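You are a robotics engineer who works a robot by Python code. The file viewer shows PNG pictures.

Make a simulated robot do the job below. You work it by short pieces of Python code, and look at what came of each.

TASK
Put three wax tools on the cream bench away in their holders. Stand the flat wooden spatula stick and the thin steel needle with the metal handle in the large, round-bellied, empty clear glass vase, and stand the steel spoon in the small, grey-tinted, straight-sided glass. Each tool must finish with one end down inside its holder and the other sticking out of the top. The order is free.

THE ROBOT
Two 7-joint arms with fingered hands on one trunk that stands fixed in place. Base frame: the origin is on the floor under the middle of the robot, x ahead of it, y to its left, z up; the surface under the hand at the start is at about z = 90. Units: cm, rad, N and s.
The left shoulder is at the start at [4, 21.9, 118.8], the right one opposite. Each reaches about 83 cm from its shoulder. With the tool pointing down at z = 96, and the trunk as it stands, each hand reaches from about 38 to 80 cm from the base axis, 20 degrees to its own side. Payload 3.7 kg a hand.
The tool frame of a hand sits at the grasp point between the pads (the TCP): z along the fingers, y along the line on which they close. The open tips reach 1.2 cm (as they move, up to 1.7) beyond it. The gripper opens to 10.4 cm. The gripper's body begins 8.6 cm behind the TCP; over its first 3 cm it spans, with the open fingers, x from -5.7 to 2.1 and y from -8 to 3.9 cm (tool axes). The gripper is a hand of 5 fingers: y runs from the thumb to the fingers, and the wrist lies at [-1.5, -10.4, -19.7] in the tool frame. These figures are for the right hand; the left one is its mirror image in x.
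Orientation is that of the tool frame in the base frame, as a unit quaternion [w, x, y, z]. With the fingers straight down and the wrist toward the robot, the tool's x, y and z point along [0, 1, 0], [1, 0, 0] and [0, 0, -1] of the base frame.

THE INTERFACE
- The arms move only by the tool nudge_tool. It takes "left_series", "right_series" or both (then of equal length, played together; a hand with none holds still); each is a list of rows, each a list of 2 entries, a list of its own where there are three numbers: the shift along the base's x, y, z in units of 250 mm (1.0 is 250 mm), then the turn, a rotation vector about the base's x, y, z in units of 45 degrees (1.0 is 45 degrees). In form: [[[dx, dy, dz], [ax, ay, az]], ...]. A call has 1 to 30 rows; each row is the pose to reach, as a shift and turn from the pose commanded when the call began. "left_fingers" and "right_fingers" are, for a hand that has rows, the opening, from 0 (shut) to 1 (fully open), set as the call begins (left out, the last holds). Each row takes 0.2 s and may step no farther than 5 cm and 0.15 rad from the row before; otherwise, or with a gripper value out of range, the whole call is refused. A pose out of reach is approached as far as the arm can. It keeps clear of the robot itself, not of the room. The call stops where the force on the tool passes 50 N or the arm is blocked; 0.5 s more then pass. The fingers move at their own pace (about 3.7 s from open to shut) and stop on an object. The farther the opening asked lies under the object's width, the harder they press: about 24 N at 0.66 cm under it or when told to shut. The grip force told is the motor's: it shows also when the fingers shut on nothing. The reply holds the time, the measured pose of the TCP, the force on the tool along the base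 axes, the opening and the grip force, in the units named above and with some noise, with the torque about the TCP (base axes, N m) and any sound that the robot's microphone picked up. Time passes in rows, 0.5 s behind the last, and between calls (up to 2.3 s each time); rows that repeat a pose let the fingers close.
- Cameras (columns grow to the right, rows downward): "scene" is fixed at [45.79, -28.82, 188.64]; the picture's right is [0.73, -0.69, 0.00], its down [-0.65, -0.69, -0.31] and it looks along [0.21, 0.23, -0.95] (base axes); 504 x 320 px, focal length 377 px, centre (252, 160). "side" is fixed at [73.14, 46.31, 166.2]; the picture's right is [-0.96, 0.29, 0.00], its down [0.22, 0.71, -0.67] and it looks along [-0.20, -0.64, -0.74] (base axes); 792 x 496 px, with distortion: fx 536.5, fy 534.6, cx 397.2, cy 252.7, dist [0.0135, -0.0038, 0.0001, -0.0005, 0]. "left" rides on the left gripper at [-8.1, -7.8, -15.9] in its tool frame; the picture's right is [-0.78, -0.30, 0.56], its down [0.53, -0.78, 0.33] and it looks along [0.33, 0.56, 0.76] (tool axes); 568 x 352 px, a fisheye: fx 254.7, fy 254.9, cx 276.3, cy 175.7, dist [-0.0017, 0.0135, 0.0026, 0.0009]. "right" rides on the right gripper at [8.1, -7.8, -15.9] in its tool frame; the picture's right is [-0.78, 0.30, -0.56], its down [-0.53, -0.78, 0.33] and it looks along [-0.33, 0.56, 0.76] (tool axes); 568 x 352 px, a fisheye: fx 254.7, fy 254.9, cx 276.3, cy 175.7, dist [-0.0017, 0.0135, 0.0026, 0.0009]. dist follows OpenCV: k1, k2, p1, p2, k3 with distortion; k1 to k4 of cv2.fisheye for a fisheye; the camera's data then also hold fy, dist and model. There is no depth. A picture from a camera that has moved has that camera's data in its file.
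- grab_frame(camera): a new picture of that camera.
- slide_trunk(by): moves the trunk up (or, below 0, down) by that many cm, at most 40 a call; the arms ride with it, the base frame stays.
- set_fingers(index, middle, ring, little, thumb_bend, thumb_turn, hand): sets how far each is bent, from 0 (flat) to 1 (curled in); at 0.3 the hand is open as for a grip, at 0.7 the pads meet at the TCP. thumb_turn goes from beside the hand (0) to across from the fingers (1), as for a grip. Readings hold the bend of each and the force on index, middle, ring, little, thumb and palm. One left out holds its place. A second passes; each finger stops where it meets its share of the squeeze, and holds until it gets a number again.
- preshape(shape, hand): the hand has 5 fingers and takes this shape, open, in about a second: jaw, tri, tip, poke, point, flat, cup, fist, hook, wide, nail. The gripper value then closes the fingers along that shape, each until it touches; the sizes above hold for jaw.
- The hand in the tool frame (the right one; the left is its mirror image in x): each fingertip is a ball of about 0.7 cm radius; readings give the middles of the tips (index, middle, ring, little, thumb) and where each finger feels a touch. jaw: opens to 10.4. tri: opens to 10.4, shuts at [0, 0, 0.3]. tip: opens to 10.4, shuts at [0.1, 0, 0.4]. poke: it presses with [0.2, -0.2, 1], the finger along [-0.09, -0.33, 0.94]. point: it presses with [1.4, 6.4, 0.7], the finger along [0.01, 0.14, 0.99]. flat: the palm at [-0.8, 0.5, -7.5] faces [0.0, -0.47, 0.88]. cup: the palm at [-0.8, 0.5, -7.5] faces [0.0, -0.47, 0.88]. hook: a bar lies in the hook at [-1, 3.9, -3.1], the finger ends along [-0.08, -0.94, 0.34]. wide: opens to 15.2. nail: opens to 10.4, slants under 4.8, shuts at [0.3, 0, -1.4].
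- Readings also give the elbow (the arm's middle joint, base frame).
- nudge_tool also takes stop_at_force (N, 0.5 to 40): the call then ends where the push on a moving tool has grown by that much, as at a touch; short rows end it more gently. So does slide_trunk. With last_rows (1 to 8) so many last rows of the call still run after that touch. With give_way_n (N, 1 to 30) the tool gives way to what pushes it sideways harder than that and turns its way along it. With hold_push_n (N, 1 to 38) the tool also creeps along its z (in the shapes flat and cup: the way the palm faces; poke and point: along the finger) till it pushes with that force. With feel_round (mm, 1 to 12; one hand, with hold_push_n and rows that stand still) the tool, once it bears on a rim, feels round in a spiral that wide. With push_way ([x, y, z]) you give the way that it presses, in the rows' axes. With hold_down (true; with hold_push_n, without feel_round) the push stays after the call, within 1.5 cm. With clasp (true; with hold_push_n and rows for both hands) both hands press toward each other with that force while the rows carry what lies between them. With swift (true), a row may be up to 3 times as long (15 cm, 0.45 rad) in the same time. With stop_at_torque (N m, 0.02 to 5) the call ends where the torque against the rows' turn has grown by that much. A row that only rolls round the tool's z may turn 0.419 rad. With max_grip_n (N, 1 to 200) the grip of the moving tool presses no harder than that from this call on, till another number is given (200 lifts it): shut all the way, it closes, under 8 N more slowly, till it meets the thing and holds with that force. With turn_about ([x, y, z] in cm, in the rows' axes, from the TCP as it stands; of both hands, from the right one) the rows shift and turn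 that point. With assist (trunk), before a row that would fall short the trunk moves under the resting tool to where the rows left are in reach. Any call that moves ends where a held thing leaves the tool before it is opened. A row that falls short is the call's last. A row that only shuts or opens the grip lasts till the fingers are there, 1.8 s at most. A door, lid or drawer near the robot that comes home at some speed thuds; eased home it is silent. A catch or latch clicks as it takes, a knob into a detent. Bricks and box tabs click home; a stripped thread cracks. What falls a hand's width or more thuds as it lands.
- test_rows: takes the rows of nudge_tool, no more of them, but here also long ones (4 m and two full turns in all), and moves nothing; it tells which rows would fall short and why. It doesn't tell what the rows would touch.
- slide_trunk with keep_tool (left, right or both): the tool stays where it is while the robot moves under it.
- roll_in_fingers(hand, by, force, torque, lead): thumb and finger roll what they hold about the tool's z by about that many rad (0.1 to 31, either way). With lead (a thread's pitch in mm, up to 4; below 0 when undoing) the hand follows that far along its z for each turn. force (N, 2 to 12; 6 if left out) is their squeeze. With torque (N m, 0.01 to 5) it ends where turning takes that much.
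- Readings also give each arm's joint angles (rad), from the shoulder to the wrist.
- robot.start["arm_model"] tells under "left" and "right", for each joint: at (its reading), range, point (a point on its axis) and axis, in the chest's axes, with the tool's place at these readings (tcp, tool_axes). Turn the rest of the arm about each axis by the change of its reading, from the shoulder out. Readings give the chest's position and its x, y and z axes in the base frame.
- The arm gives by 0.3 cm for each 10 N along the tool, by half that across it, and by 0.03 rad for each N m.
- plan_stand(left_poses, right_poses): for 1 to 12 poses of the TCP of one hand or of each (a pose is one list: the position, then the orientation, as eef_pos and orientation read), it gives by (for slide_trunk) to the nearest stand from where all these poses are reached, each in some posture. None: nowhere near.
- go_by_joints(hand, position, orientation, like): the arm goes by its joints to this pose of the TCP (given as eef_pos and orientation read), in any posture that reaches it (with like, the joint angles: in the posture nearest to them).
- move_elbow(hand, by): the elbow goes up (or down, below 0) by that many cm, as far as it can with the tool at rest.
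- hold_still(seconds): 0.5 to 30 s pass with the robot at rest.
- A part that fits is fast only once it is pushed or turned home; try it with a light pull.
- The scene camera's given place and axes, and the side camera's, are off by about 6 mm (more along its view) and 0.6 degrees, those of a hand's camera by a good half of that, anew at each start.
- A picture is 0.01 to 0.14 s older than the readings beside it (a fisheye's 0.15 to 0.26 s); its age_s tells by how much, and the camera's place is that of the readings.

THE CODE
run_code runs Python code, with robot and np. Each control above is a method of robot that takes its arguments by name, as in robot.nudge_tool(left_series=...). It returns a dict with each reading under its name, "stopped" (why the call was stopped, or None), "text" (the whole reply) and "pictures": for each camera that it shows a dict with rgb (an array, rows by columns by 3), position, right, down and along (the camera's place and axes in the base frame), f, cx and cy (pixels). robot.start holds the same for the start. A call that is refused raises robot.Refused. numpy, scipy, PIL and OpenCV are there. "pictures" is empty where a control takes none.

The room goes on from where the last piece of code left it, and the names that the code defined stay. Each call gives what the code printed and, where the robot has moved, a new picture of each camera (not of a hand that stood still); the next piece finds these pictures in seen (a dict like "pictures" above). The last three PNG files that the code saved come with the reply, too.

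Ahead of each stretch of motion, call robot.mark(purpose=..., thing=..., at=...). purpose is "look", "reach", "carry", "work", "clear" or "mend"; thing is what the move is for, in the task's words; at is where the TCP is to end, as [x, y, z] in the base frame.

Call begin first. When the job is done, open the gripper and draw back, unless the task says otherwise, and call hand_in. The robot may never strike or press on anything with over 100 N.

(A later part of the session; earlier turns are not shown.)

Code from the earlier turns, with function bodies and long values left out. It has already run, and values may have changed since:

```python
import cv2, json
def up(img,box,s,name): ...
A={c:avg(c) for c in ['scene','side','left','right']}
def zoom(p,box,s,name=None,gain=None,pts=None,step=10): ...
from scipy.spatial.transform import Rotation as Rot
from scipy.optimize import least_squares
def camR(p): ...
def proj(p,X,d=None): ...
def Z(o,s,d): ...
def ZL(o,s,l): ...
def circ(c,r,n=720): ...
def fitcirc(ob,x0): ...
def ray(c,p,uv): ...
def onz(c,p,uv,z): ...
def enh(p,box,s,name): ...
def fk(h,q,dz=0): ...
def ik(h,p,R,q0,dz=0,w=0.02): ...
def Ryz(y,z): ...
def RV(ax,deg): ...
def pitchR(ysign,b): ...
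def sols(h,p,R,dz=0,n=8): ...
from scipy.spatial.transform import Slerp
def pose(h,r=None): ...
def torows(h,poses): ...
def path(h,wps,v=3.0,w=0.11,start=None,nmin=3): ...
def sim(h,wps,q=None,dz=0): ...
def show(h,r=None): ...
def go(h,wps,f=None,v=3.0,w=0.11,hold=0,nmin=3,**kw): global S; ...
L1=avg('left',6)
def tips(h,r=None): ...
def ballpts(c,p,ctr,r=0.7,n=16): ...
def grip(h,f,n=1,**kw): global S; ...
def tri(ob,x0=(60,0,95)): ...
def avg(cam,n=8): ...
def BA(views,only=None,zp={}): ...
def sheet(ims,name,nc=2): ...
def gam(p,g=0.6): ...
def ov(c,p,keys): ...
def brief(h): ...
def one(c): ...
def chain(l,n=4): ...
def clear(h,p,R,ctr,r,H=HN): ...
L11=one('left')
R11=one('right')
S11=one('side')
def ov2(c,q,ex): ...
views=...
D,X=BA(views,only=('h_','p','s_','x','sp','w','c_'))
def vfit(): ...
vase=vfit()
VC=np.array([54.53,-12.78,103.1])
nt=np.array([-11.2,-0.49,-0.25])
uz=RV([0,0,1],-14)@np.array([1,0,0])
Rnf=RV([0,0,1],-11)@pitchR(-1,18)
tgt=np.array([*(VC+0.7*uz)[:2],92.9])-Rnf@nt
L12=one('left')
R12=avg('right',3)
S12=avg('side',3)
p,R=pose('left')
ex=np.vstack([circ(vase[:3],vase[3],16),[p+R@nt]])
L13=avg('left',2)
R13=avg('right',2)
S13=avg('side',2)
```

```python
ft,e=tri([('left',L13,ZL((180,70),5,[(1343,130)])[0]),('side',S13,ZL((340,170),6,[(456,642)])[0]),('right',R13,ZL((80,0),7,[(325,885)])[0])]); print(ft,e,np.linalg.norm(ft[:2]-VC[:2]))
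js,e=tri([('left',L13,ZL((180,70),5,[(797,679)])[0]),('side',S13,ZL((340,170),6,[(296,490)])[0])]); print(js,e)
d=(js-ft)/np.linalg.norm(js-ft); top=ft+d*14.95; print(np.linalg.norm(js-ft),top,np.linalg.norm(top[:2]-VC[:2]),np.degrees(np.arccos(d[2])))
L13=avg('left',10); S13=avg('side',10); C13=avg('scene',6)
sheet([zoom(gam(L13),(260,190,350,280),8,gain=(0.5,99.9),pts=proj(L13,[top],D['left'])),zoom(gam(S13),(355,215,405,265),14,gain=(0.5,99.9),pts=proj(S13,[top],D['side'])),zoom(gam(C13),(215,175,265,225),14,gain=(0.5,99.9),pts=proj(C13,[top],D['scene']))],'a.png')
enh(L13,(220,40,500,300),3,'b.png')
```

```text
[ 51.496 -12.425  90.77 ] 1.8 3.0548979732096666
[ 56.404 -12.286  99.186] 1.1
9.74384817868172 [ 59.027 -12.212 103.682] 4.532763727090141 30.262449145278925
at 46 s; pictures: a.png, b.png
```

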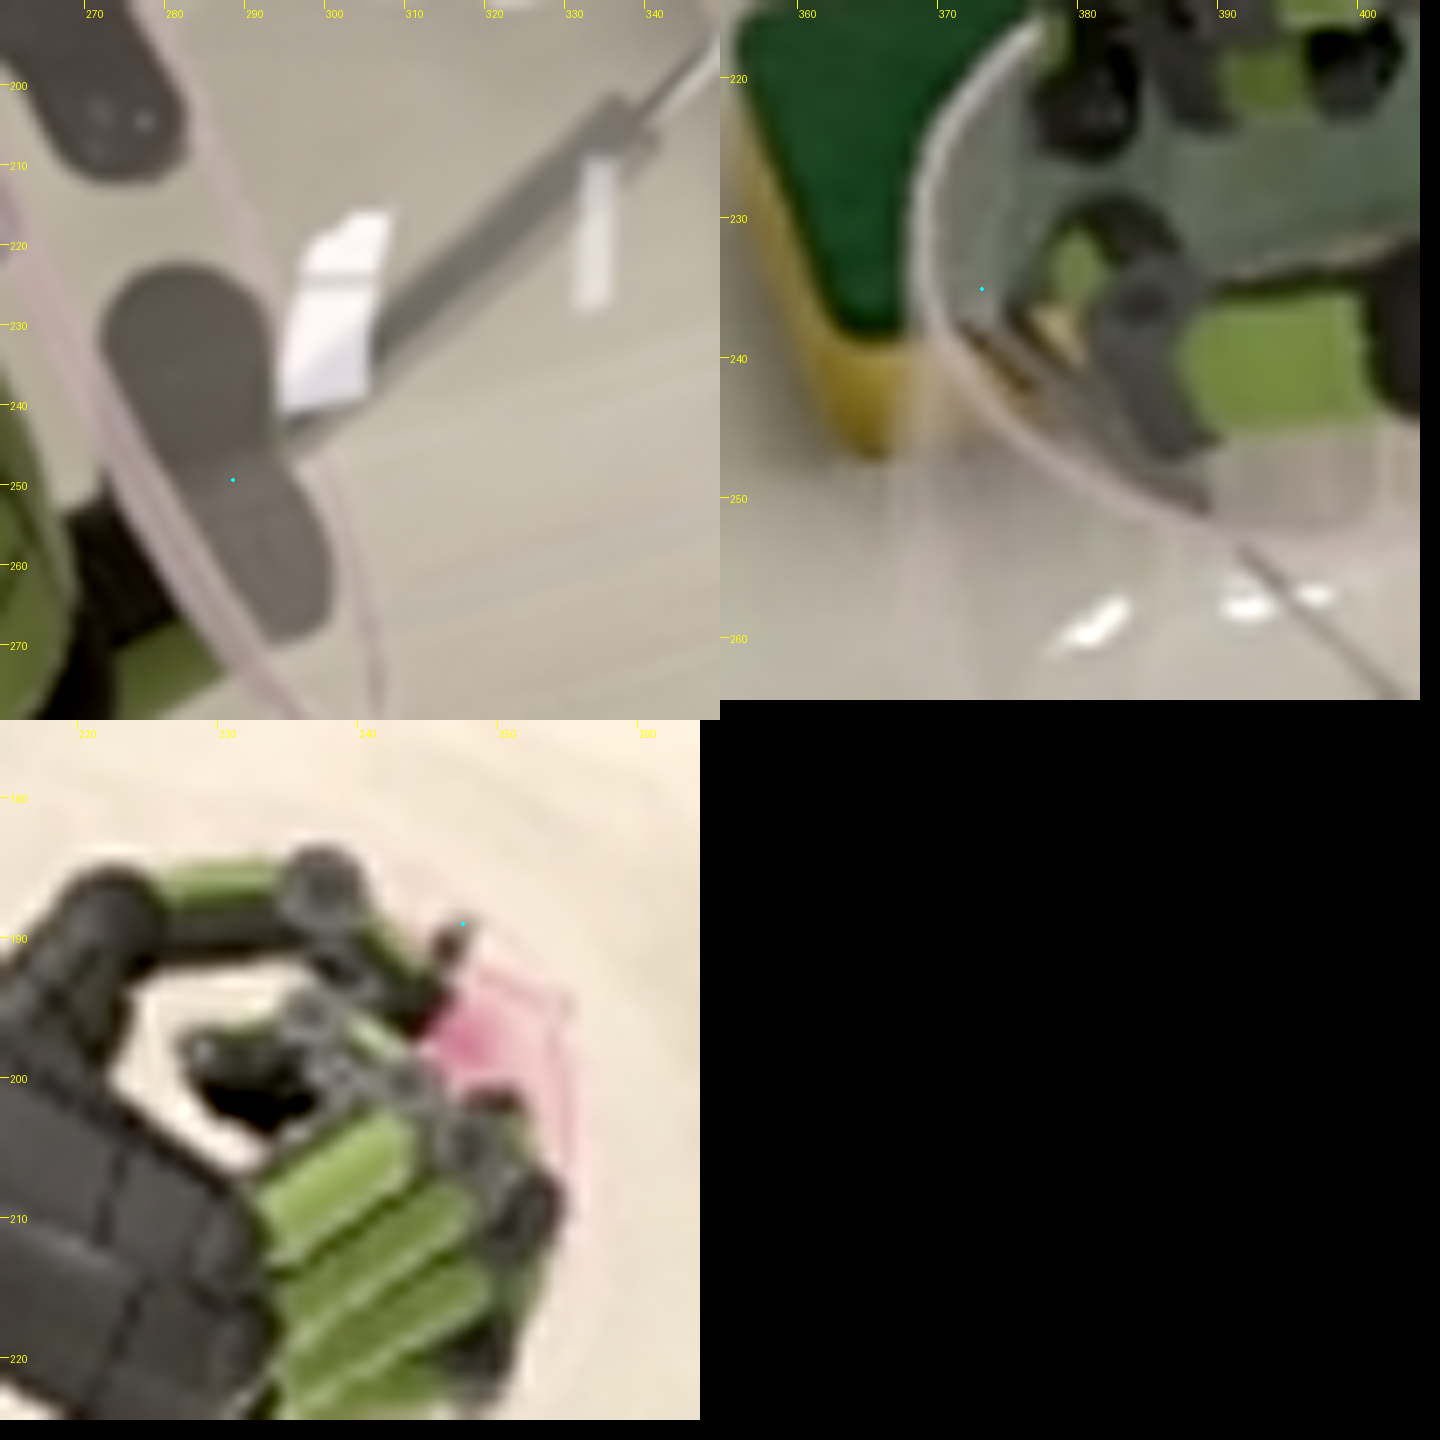

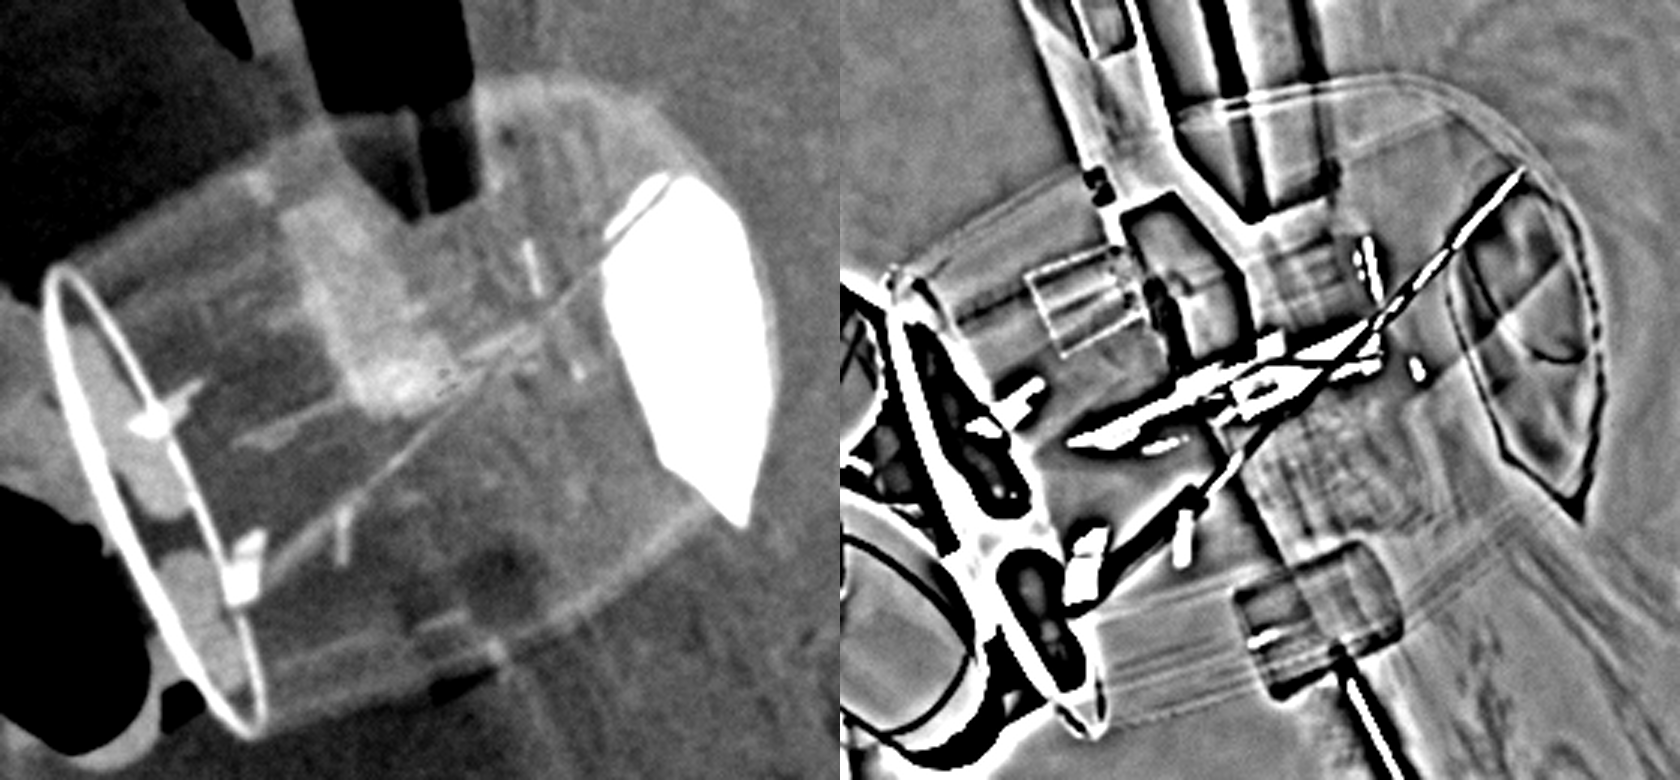

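```python
X['g_t']=ft; X['g_s']=js; X['g_e']=top; tp=tips('left'); X['g_ix']=tp[0]; X['g_th']=tp[4]
views+=[('left',L13,{**Z((180,70),5,dict(g_t=(1343,130),g_s=(797,679),x_mm=(666,212),xb_mp=(872,305),p1=(1436,720),p2=(1305,612),cap=(1045,973))),**Z((260,190),8,dict(g_ix=(117,125),g_th=(182,342)))}),
('side',S13,{**Z((340,170),6,dict(g_t=(456,642))),**Z((355,215),14,dict(g_s=(1203-720,512),g_e=(985-720,312),g_ix=(1088-720,118)))}),
('right',R13,Z((80,0),7,dict(g_t=(325,885),w3=(822,71),w2=(775,100)))),
('scene',C13,Z((215,175),14,dict(g_e=(462,922-720))))]
D,X=BA(views,only=('g_','p','s_','sp'))
print(tp[[0,4]])
def fitcirc2(ob,x0):
    def res(x):
        r=[]
        for c,p,pts in ob:
            qq=proj(p,circ(x[:3],x[3],360),p.get('d',D[c]))
            for u in pts:
                i=np.argmin(np.linalg.norm(qq-u,axis=1)); t=qq[(i+1)%360]-qq[i-1]; t/=np.linalg.norm(t)
                r.append(t[0]*(u-qq[i])[1]-t[1]*(u-qq[i])[0])
        return np.array(r)
    s=least_squares(res,x0); print(s.x.round(2),np.abs(s.fun).max().round(2)); return s.x
vob=[('scene',A['scene'],ZL((160,65),7,[(370,990),(520,826),(672,985),(520,1143)])),
('left',A['left'],ZL((425,95),7,[(157,310),(400,95),(670,360),(450,606),(600,555),(230,160)])),
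('side',A['side'],ZL((345,200),7,[(176,230),(400,74),(390,379),(560,135),(240,335)])),
('right',A['right'],ZL((90,20),7,[(152,280),(410,94),(709,320),(520,510),(215,432),(650,190),(230,142)])),
('left',L1,ZL((160,0),7,[(440,255),(560,140),(350,130)])),
('left',L11,ZL((200,60),4,[(769,110),(808,285),(905,440),(1040,520),(1140,300),(1075,115)])),
('left',L13,ZL((220,40),3,[(62,270),(55,340),(105,490),(170,630),(247,733),(240,610),(185,480),(115,340)]))]
vase=fitcirc2(vob,vase); fitcirc2(vob[:4],vase); fitcirc2(vob[-1:]+vob[2:3],vase)
print(np.linalg.norm(X['g_e']-X['g_t']))
ip,e=tri([('side',S13,(384.5,236.3)),('scene',C13,(237.5,186.5))]); p,R=pose('left'); print('thumb IP top',R.T@(ip-p))
```

```text
cost 75.21700237128523
scene [-0.04 -0.35  0.19] [ 0.18 -0.53 -0.04]
side [-0.1  0.2 -0. ] [0.   0.17 0.06]
left [-0.37 -0.12 -0.31] [ 0.15 -0.41  0.11]
right [ 0.24  0.1  -0.58] [-0.   -0.01  0.02]
g_e [ 59.06 -12.16 103.43]
g_ix [ 57.03 -14.93 103.38]
g_s [ 56.45 -12.21  99.15]
g_t [ 51.5  -12.34  90.7 ]
g_th [ 43.25  -3.36 100.69]
p1 [60.32 -8.85 90.  ]
p2 [ 61.58 -12.22  89.99]
s_mm [64.39 13.61 97.18]
s_mp [64.43 15.22 97.1 ]
s_pm [79.37 13.63 97.14]
s_pp [79.39 15.26 97.18]
sp_b [ 82.15 -39.59  94.12]
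sp_h [ 69.39 -39.59  94.05]
[[ 57.096 -15.075 103.587]
 [ 57.562 -12.567 103.695]]
[ 54.55 -12.82 102.9    5.09] 2.6
[ 54.41 -12.66 102.94   5.08] 1.08
[ 54.37 -12.7  102.84   5.03] 0.79
14.805043921119424
thumb IP top [ 0.649 -3.431 -2.156]
at 46 s; pictures: none, as the robot has not moved
```

```python
del views[-4][2]['g_th']; X.pop('g_th')
VC=np.array([54.45,-12.7,102.97])
gd=(X['g_e']-X['g_t']); gd/=np.linalg.norm(gd); ge=X['g_t']+gd*14.88
HO=np.vstack([chain([(-0.4,1.19,-1.4,.6),(-0.5,2.7,-2.1,.8),(-0.8,3.7,-4.2,.95),(-1.1,2.2,-8.6,1.3)]),
 chain([(-0.3,-1.36,-1.48,.72),(-0.3,-3.45,-2.2,1.0),(-0.3,-4.4,-5.5,1.3)]),[(-0.8,0.8,-0.7,.05),(-0.8,-0.95,-0.7,.05)]])
def clr(p,R,H=HO):
    Q=p+H[:,:3]@R.T; rad=np.hypot(Q[:,0]-VC[0],Q[:,1]-VC[1]); dr=np.maximum(np.maximum(4.65-rad,rad-5.25),0)
    c=np.hypot(dr,np.maximum(Q[:,2]-VC[2],0))-H[:,3]; return round(c.min(),2).item(),int(c.argmin())
gv=np.array([-0.33,-0.12,-0.85])
for b in (31,35,40,45):
    print(b,[(s,clr(ge-gd*s-pitchR(-1,b)@gv,pitchR(-1,b))) for s in (0.4,0.6,0.8,1.0)])
```

```text
31 [(0.4, (-0.13, 13)), (0.6, (-0.3, 14)), (0.8, (-0.47, 14)), (1.0, (-0.61, 15))]
35 [(0.4, (-0.09, 13)), (0.6, (-0.24, 14)), (0.8, (-0.41, 14)), (1.0, (-0.56, 14))]
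40 [(0.4, (-0.04, 12)), (0.6, (-0.19, 13)), (0.8, (-0.33, 14)), (1.0, (-0.5, 14))]
45 [(0.4, (-0.02, 12)), (0.6, (-0.15, 13)), (0.8, (-0.28, 13)), (1.0, (-0.44, 14))]
at 46 s; pictures: none, as the robot has not moved
```

```python
for b in (33,38,43,50,60):
    row=[]
    for s in (0.45,0.6,0.8):
        best=max((clr(ge-gd*s-RV(gd,a)@pitchR(-1,b)@gv,RV(gd,a)@pitchR(-1,b)),a) for a in range(-30,41,3))
        row.append((s,best))
    print(b,row)
zoom(gam(S13,0.5),(355,205,415,265),18,'a.png',gain=(0.5,99.9))
```

```text
33 [(0.45, ((-0.07, 14), 3)), (0.6, ((-0.19, 14), 3)), (0.8, ((-0.24, 3), 6))]
38 [(0.45, ((-0.02, 13), 3)), (0.6, ((-0.12, 14), 3)), (0.8, ((-0.23, 3), 6))]
43 [(0.45, ((-0.0, 12), 3)), (0.6, ((-0.08, 13), 3)), (0.8, ((-0.21, 14), 3))]
50 [(0.45, ((0.02, 12), 3)), (0.6, ((-0.05, 3), 6)), (0.8, ((-0.16, 3), 6))]
60 [(0.45, ((0.04, 12), 3)), (0.6, ((-0.02, 0), 6)), (0.8, ((-0.08, 3), 6))]
at 46 s; pictures: a.png
```

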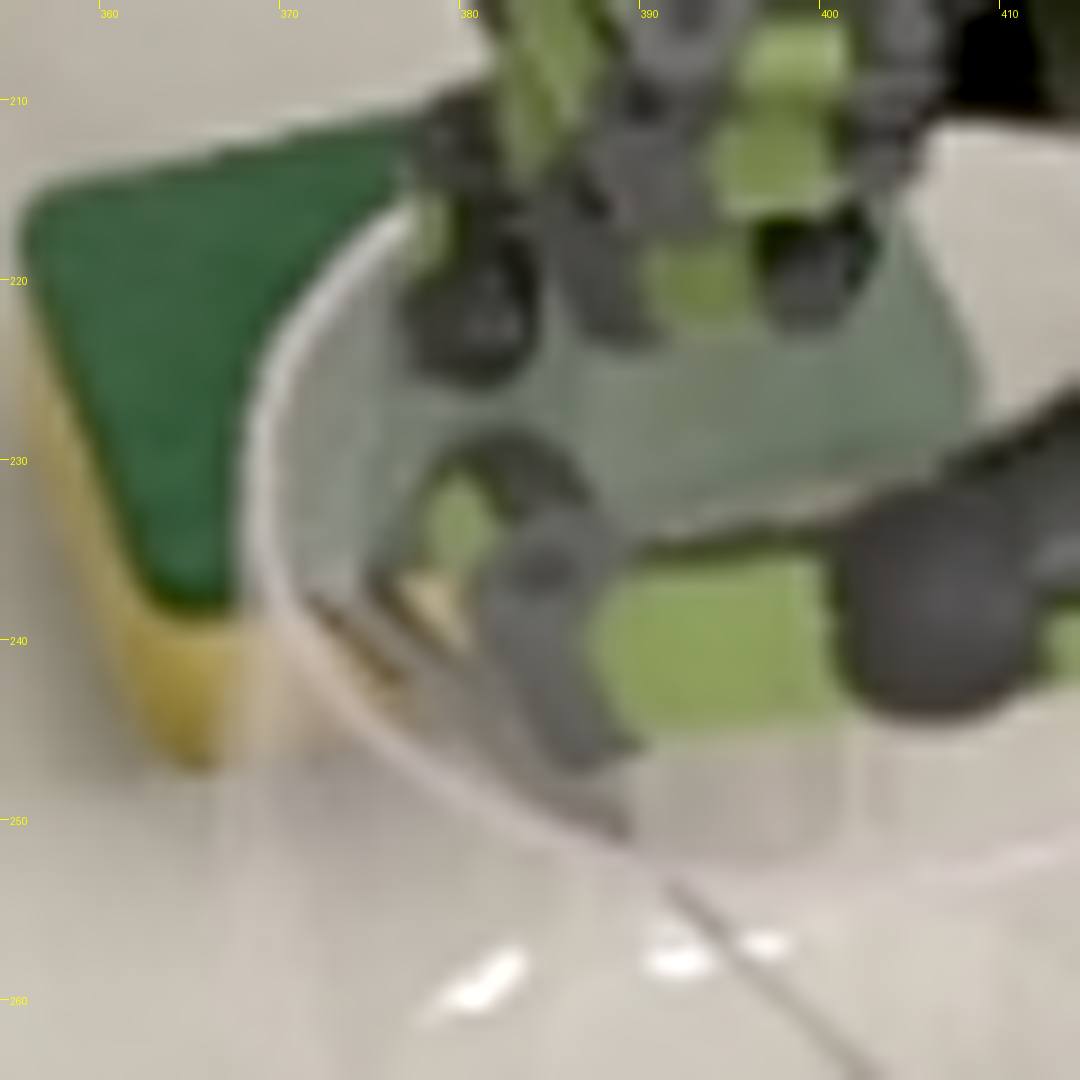

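```python
Rm=RV(gd,3)@pitchR(-1,40); pm=ge-gd*0.5-Rm@gv; hv=pm+Rm@np.array([0.1,0,-1.1]); print(pm,hv,clr(hv,Rm))
robot.mark(purpose='mend',thing='thin steel needle with the metal handle',at=pm.round(1).tolist())
p,R=pose('left'); Rh=Slerp([0,1],Rot.from_matrix([R,Rm]))(0.5).as_matrix()
w=[((p+hv)/2+[-0.3,0,0.4],Rh),(hv,Rm)]
print([clr(a,b)[0] for a,b in path('left',w,w=0.08)])
go('left',w,w=0.08,hold=1); brief('left')
L14=avg('left',6); S14=avg('side',6); C14=avg('scene',6); R14=avg('right',4)
p,R=pose('left'); tp=tips('left'); ex=np.vstack([circ(VC,5.07,16),[ge,X['g_s']]]); print(R.T@(ge-p))
sheet([zoom(gam(L14),(240,170,340,270),8,gain=(0.5,99.9),pts=ov2('left',L14,ex)),zoom(gam(S14),(355,210,405,260),16,gain=(0.5,99.9),pts=ov2('side',S14,ex)),zoom(gam(C14),(215,165,265,215),16,gain=(0.5,99.9),pts=ov2('scene',C14,ex))],'a.png')
```

```text
[ 59.709 -12.241 102.768] [ 58.933 -12.297 103.551] (0.87, 15)
[0.29, 0.56, 0.84, 0.96, 1.0, 0.96, 0.91, 0.87]
48.4 None pos [58.86, -12.34, 103.31] F [-1.0, 0.1, -0.2] None open 1.04 grip 0.0 ff [0.1, 0.0, 0.0, 0.0, 0.0, 0.0] tips [-0.4, 1.19, -1.4] [-0.3, -1.36, -1.48] {}
[ 0.296 -0.171  0.072]
at 48 s; pictures: scene, left, side, a.png
```

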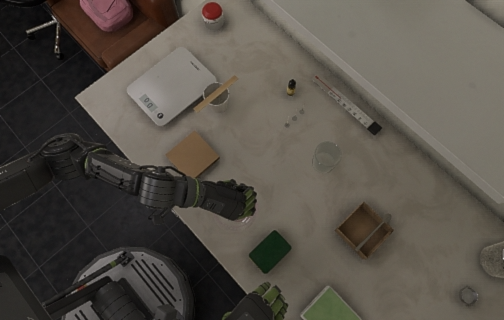

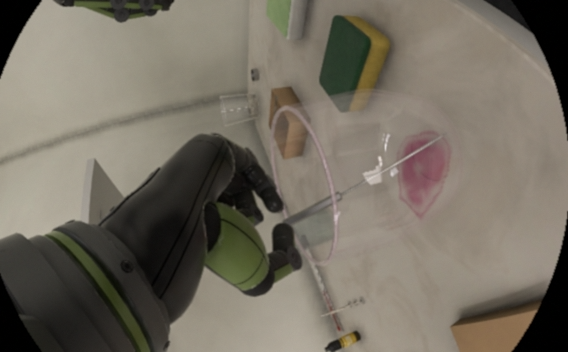

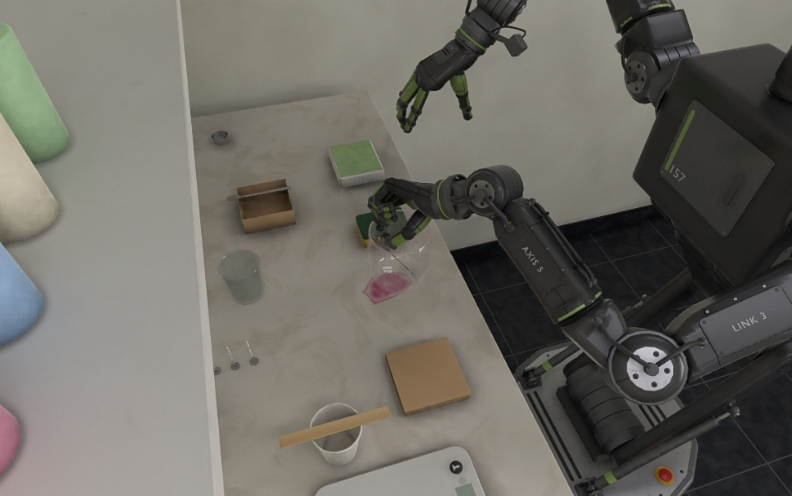

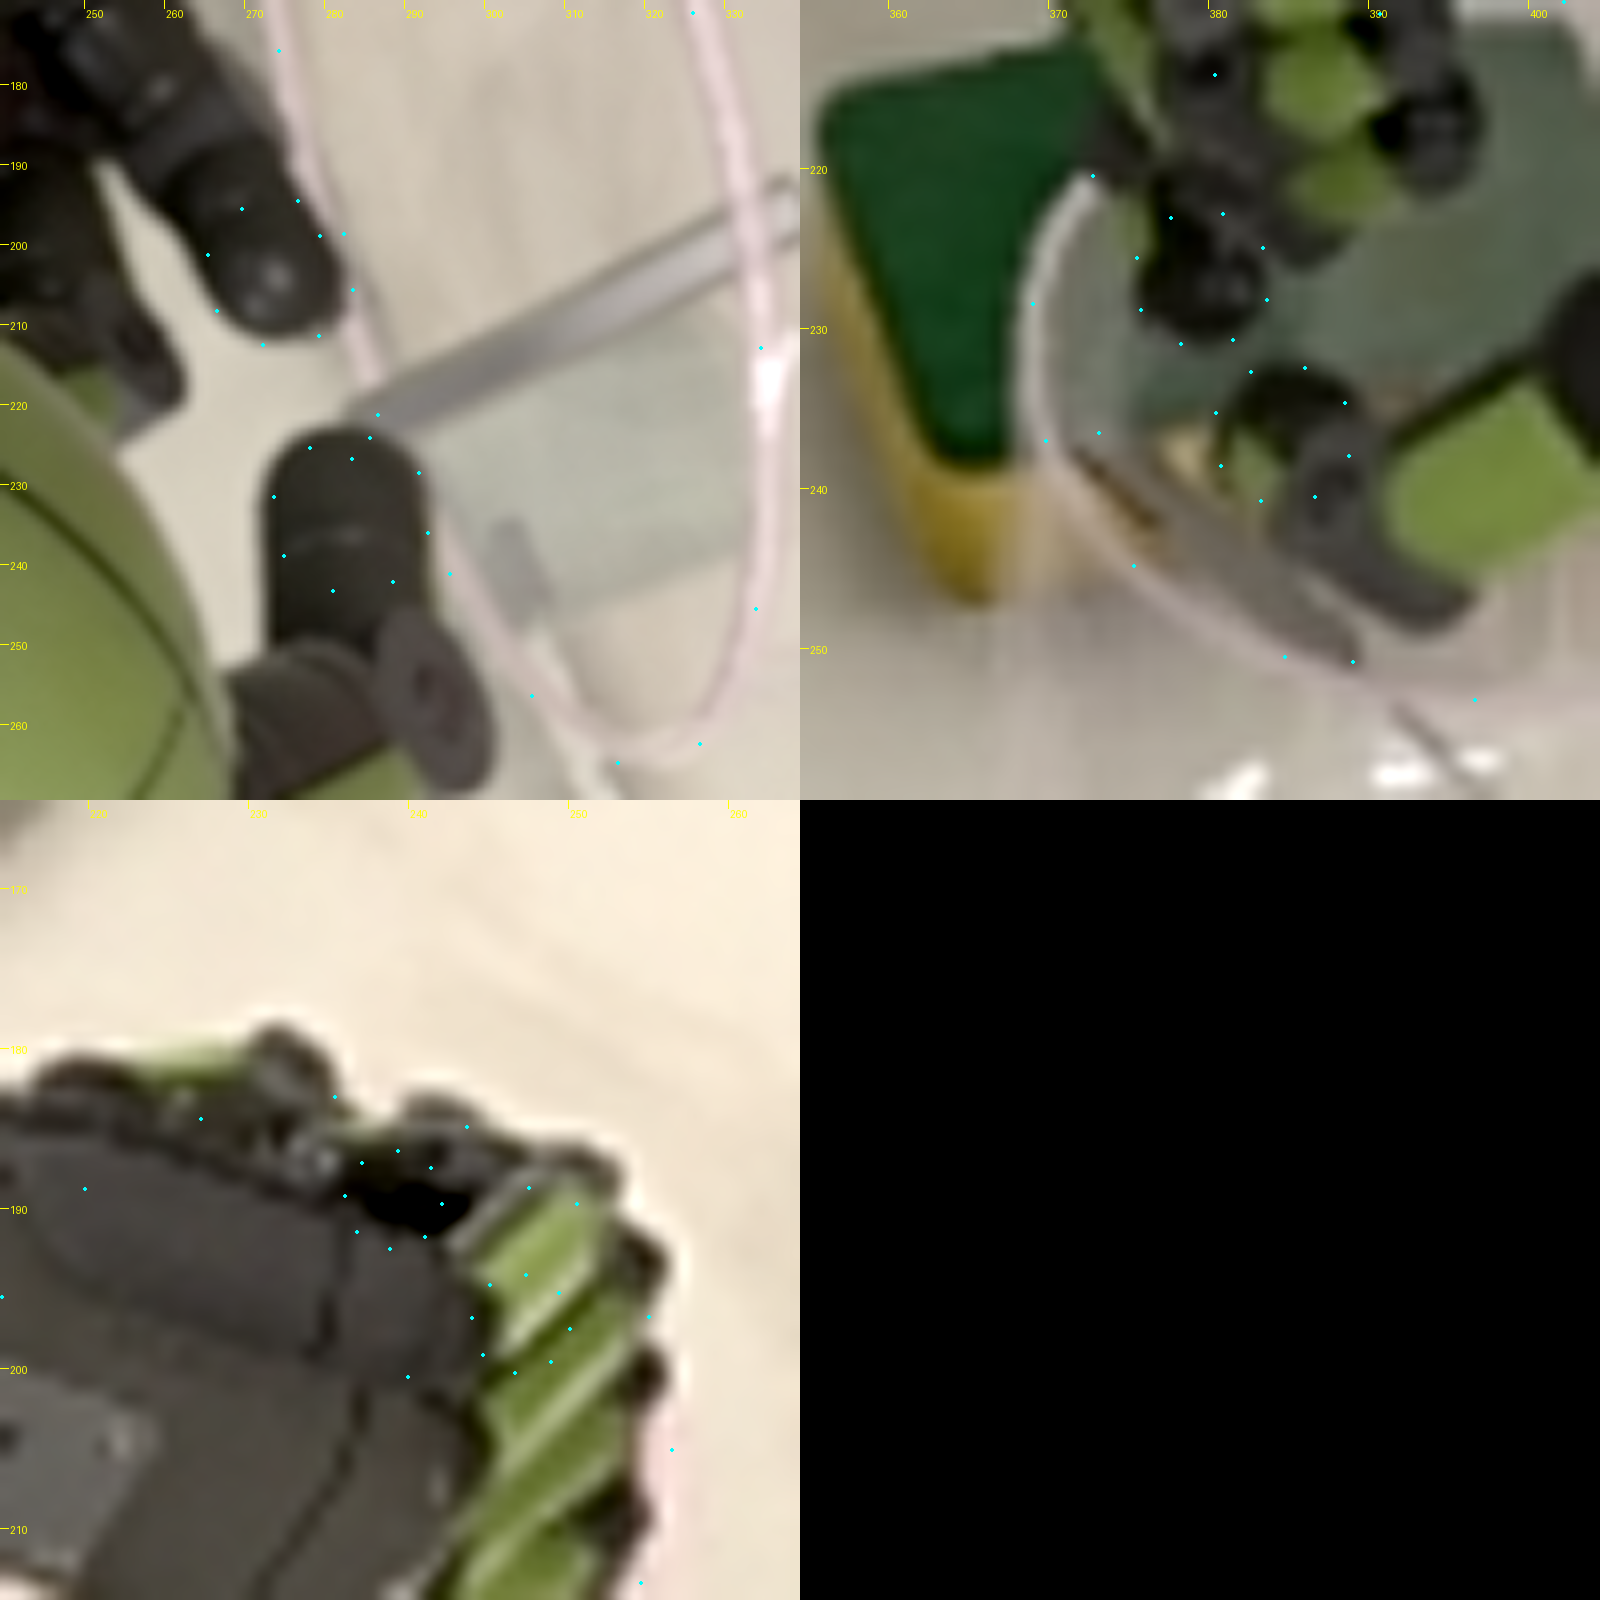

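```python
ge2=ge+gd*0.1
pm=ge2-gd*0.55-Rm@np.array([-0.33,-0.12,-0.92]); print(pm,clr(pm,Rm))
go('left',[(pm,Rm)],v=0.4,hold=1); brief('left')
L15=avg('left',6); S15=avg('side',6)
p,R=pose('left'); tp=tips('left'); ex=np.vstack([circ(VC,5.07,16),[ge2,X['g_s']]]); print(R.T@(ge2-p),R.T@(ge2-0.55*gd-p),clr(p,R))
sheet([zoom(gam(L15),(240,170,340,270),8,gain=(0.5,99.9),pts=ov2('left',L15,ex)),zoom(gam(S15),(355,210,405,260),16,gain=(0.5,99.9),pts=ov2('side',S15,ex)),zoom(gam(L11),(240,170,340,270),8,gain=(0.5,99.9))],'a.png')
```

```text
[ 59.788 -12.237 102.766] (-0.08, 12)
49.7 None pos [59.73, -12.09, 102.94] F [0.3, 0.2, -0.2] None open 1.04 grip 0.1 ff [0.0, 0.1, 0.0, 0.0, 0.0, 0.0] tips [-0.4, 1.19, -1.4] [-0.3, -1.36, -1.48] {}
[ 0.115  0.024 -0.86 ] [-0.427  0.029 -0.771] (0.08, 12)
at 50 s; pictures: scene, left, side, a.png
```

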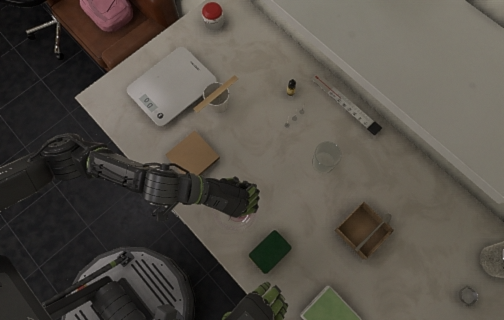

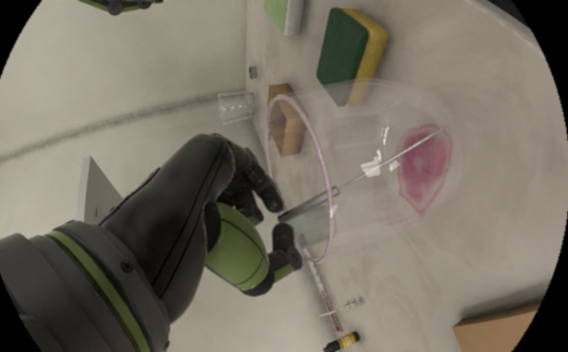

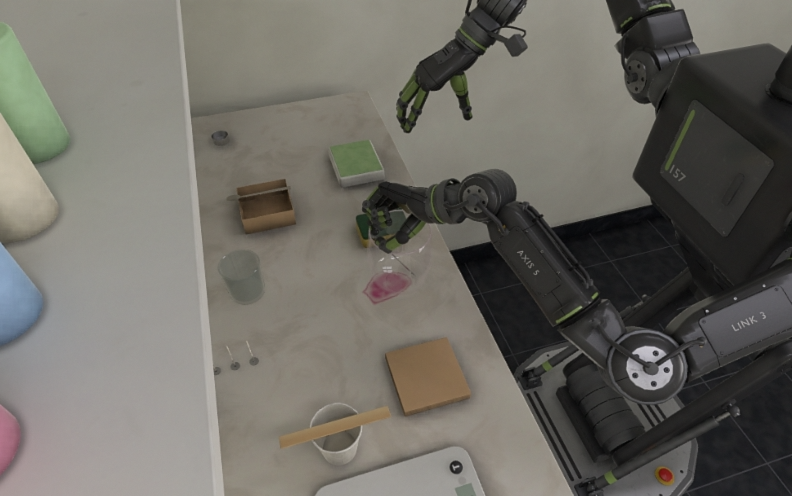

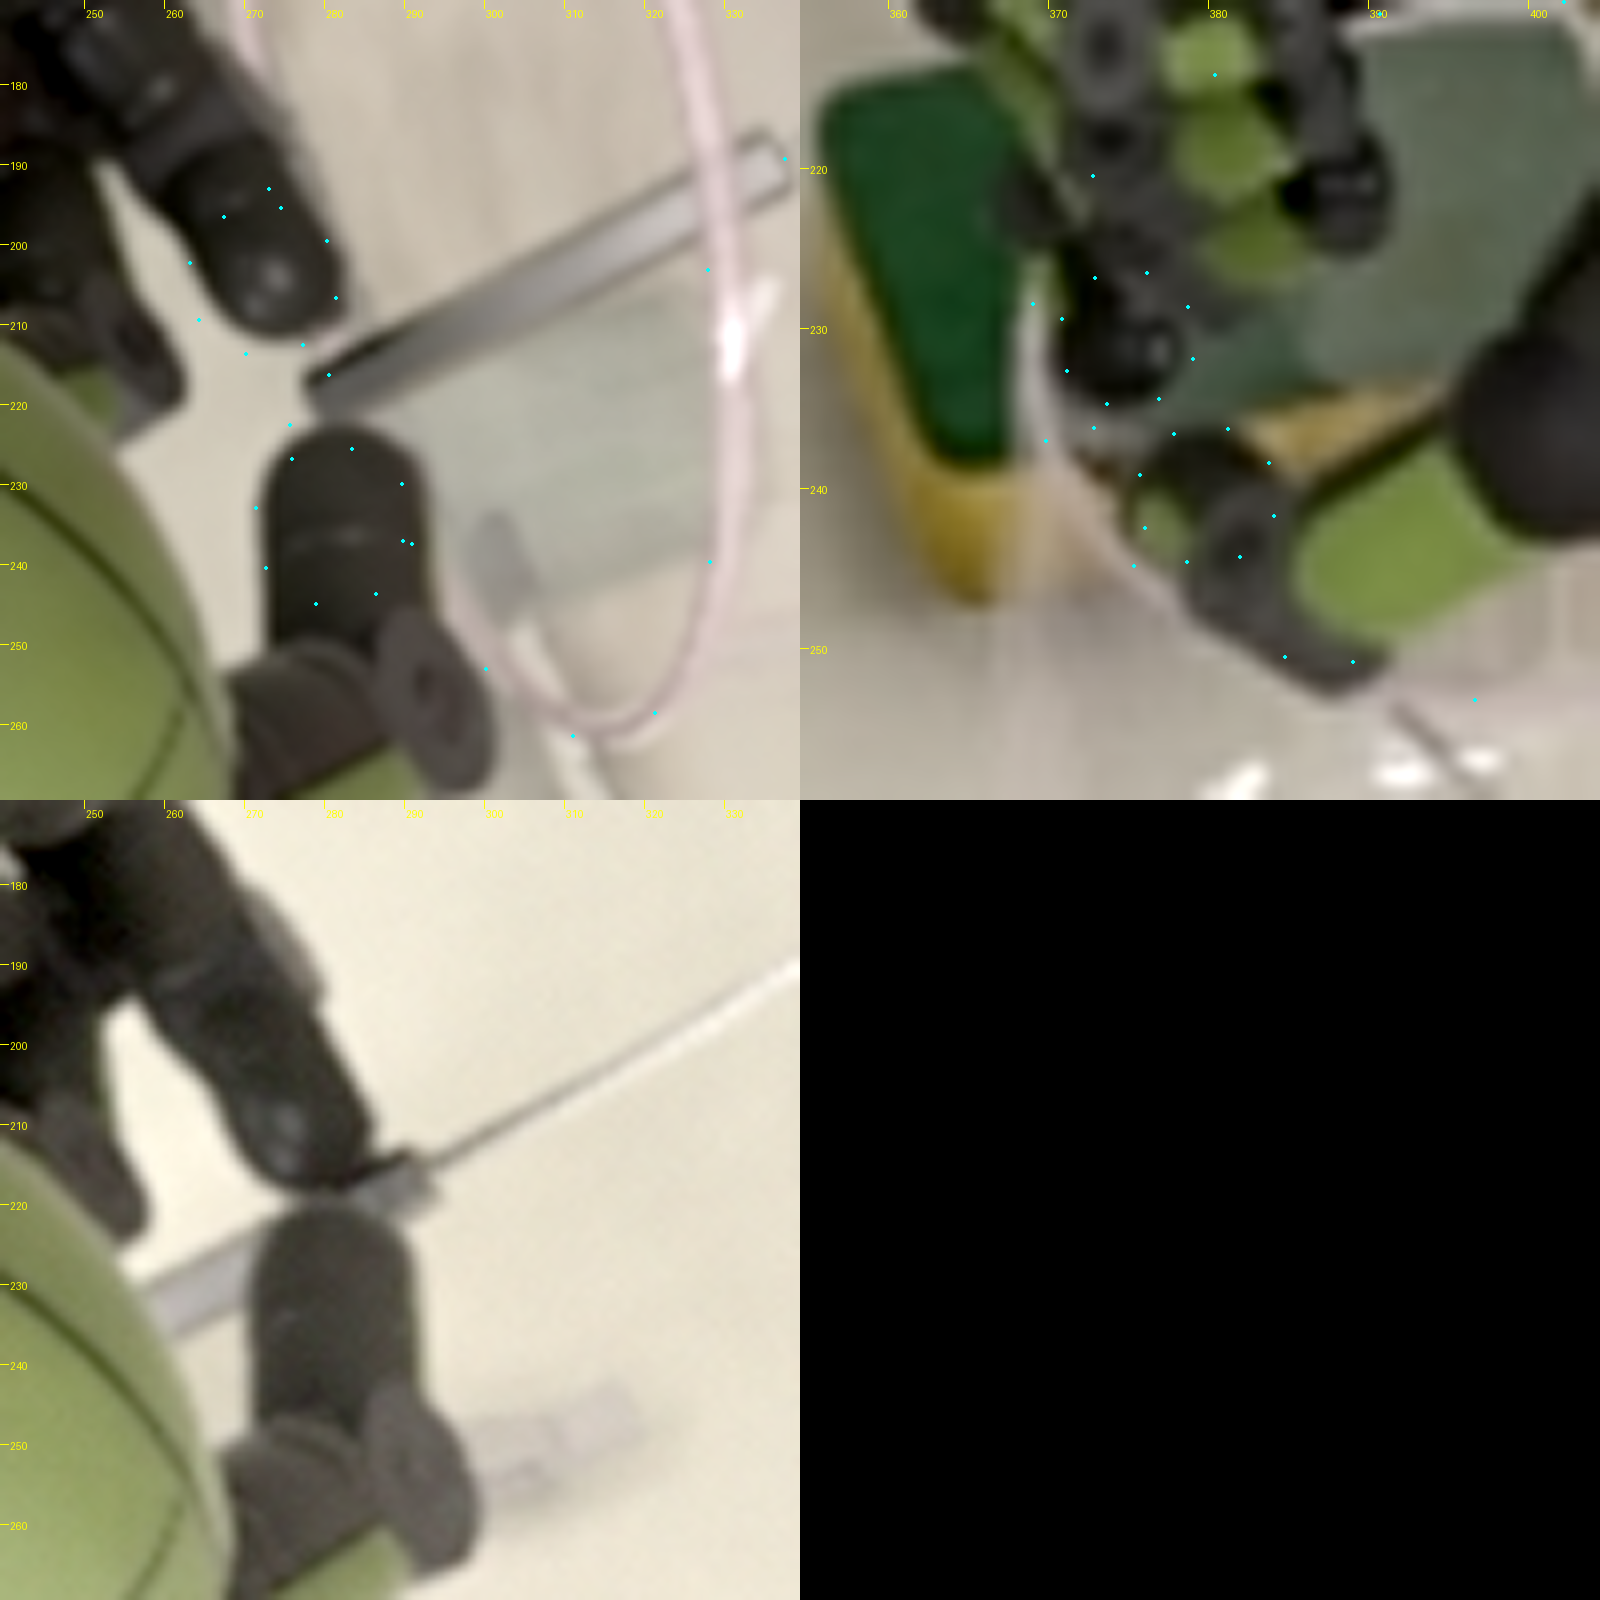

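```python
S=robot.nudge_tool(left_series=[[[0.0,-0.12/25,-0.22/25],[0,0,0]]]*2); brief('left')
p,R=pose('left'); print(R.T@(ge2-p))
grip('left',0.0,n=2,max_grip_n=5); brief('left')
L16=one('left'); S16=one('side')
sheet([zoom(gam(L16),(240,110,460,270),4,gain=(0.5,99.9),step=20),zoom(gam(S16),(355,200,445,290),8,gain=(0.5,99.9)),zoom(gam(L16),(250,180,330,260),8,gain=(0.5,99.9))],'a.png')
```

```text
50.2 None pos [59.82, -12.33, 102.87] F [0.2, 0.4, 1.6] None open 1.04 grip 0.0 ff [2.9, 0.0, 0.0, 0.1, 0.0, 0.0] tips [-0.4, 1.19, -1.4] [-0.3, -1.36, -1.48] {'left_touch': [[-0.11, 3.2, -1.86], None, None, None, None]}
[ 0.116 -0.222 -0.96 ]
51.5 None pos [59.85, -12.33, 102.59] F [1.3, 0.5, -0.3] [-0.2, 0.16, 0.44] open 0.06 grip 5.3 ff [0.0, 0.1, 0.0, 0.1, 0.0, 0.0] tips [-0.4, 0.42, -1.45] [-0.32, -0.82, -1.7] {}
at 52 s; pictures: scene, left, side, a.png
```

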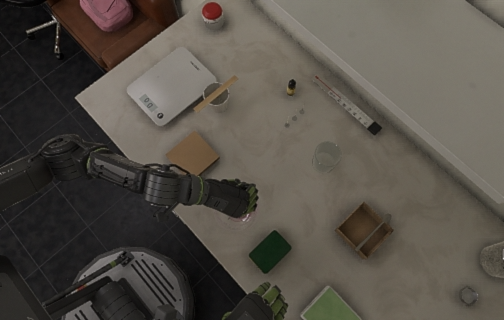

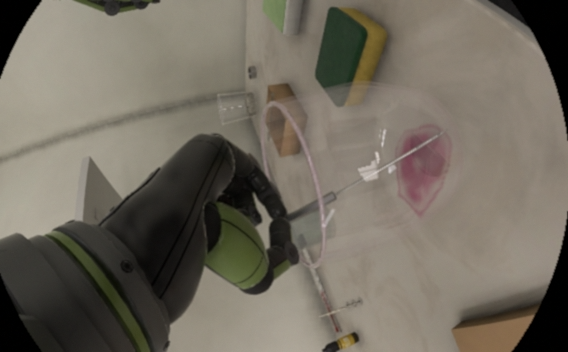

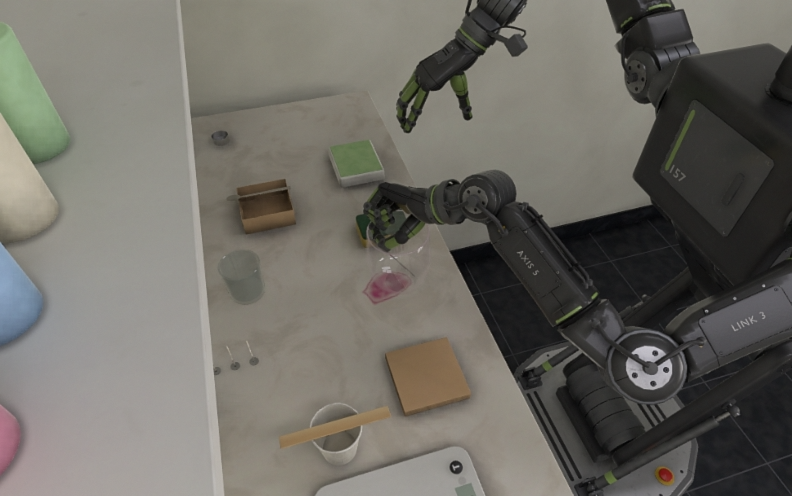

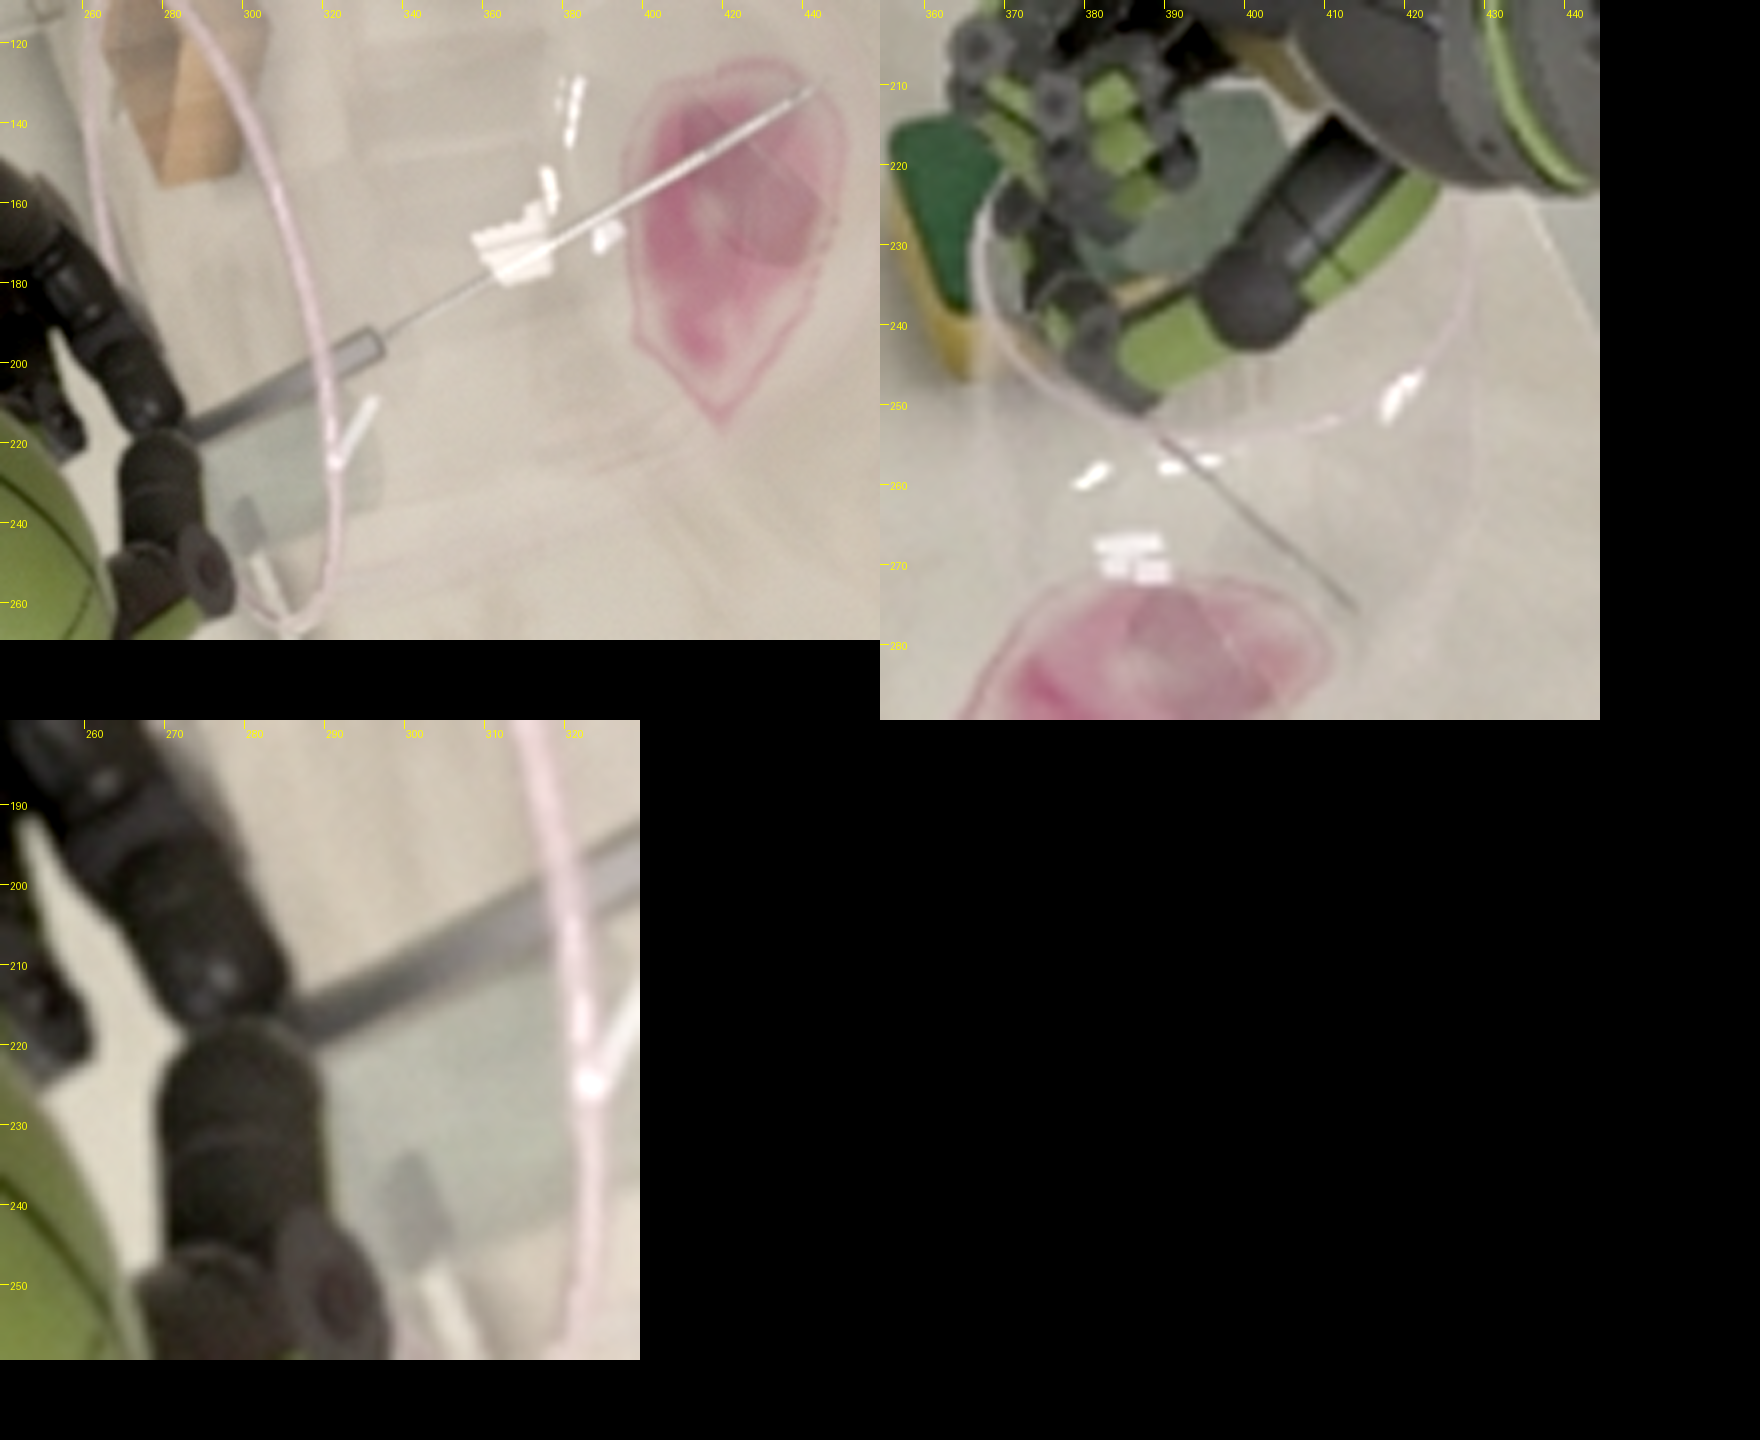

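```python
L16=avg('left',8); S16=avg('side',12); R16=avg('right',10); S15b=S15
def mag(p,box,s):
    x0,y0,x1,y1=box; c=p['fl'][y0:y1,x0:x1]; l=c.mean(2); l=np.clip((l-cv2.GaussianBlur(l,(0,0),4))*10+128,0,255)
    return zoom({'fl':np.pad(np.repeat(l[...,None],3,2),((y0,0),(x0,0),(0,0)))},box,s,step=20)
sheet([mag(q,(350,205,445,305),7) for q in (S15,S16)]+[mag(q,(95,60,195,145),7) for q in (R14,R16)],'a.png')
sheet([mag(q,(250,65,480,275),4) for q in (L15,L16)],'b.png')
```

```text
at 52 s; pictures: a.png, b.png
```

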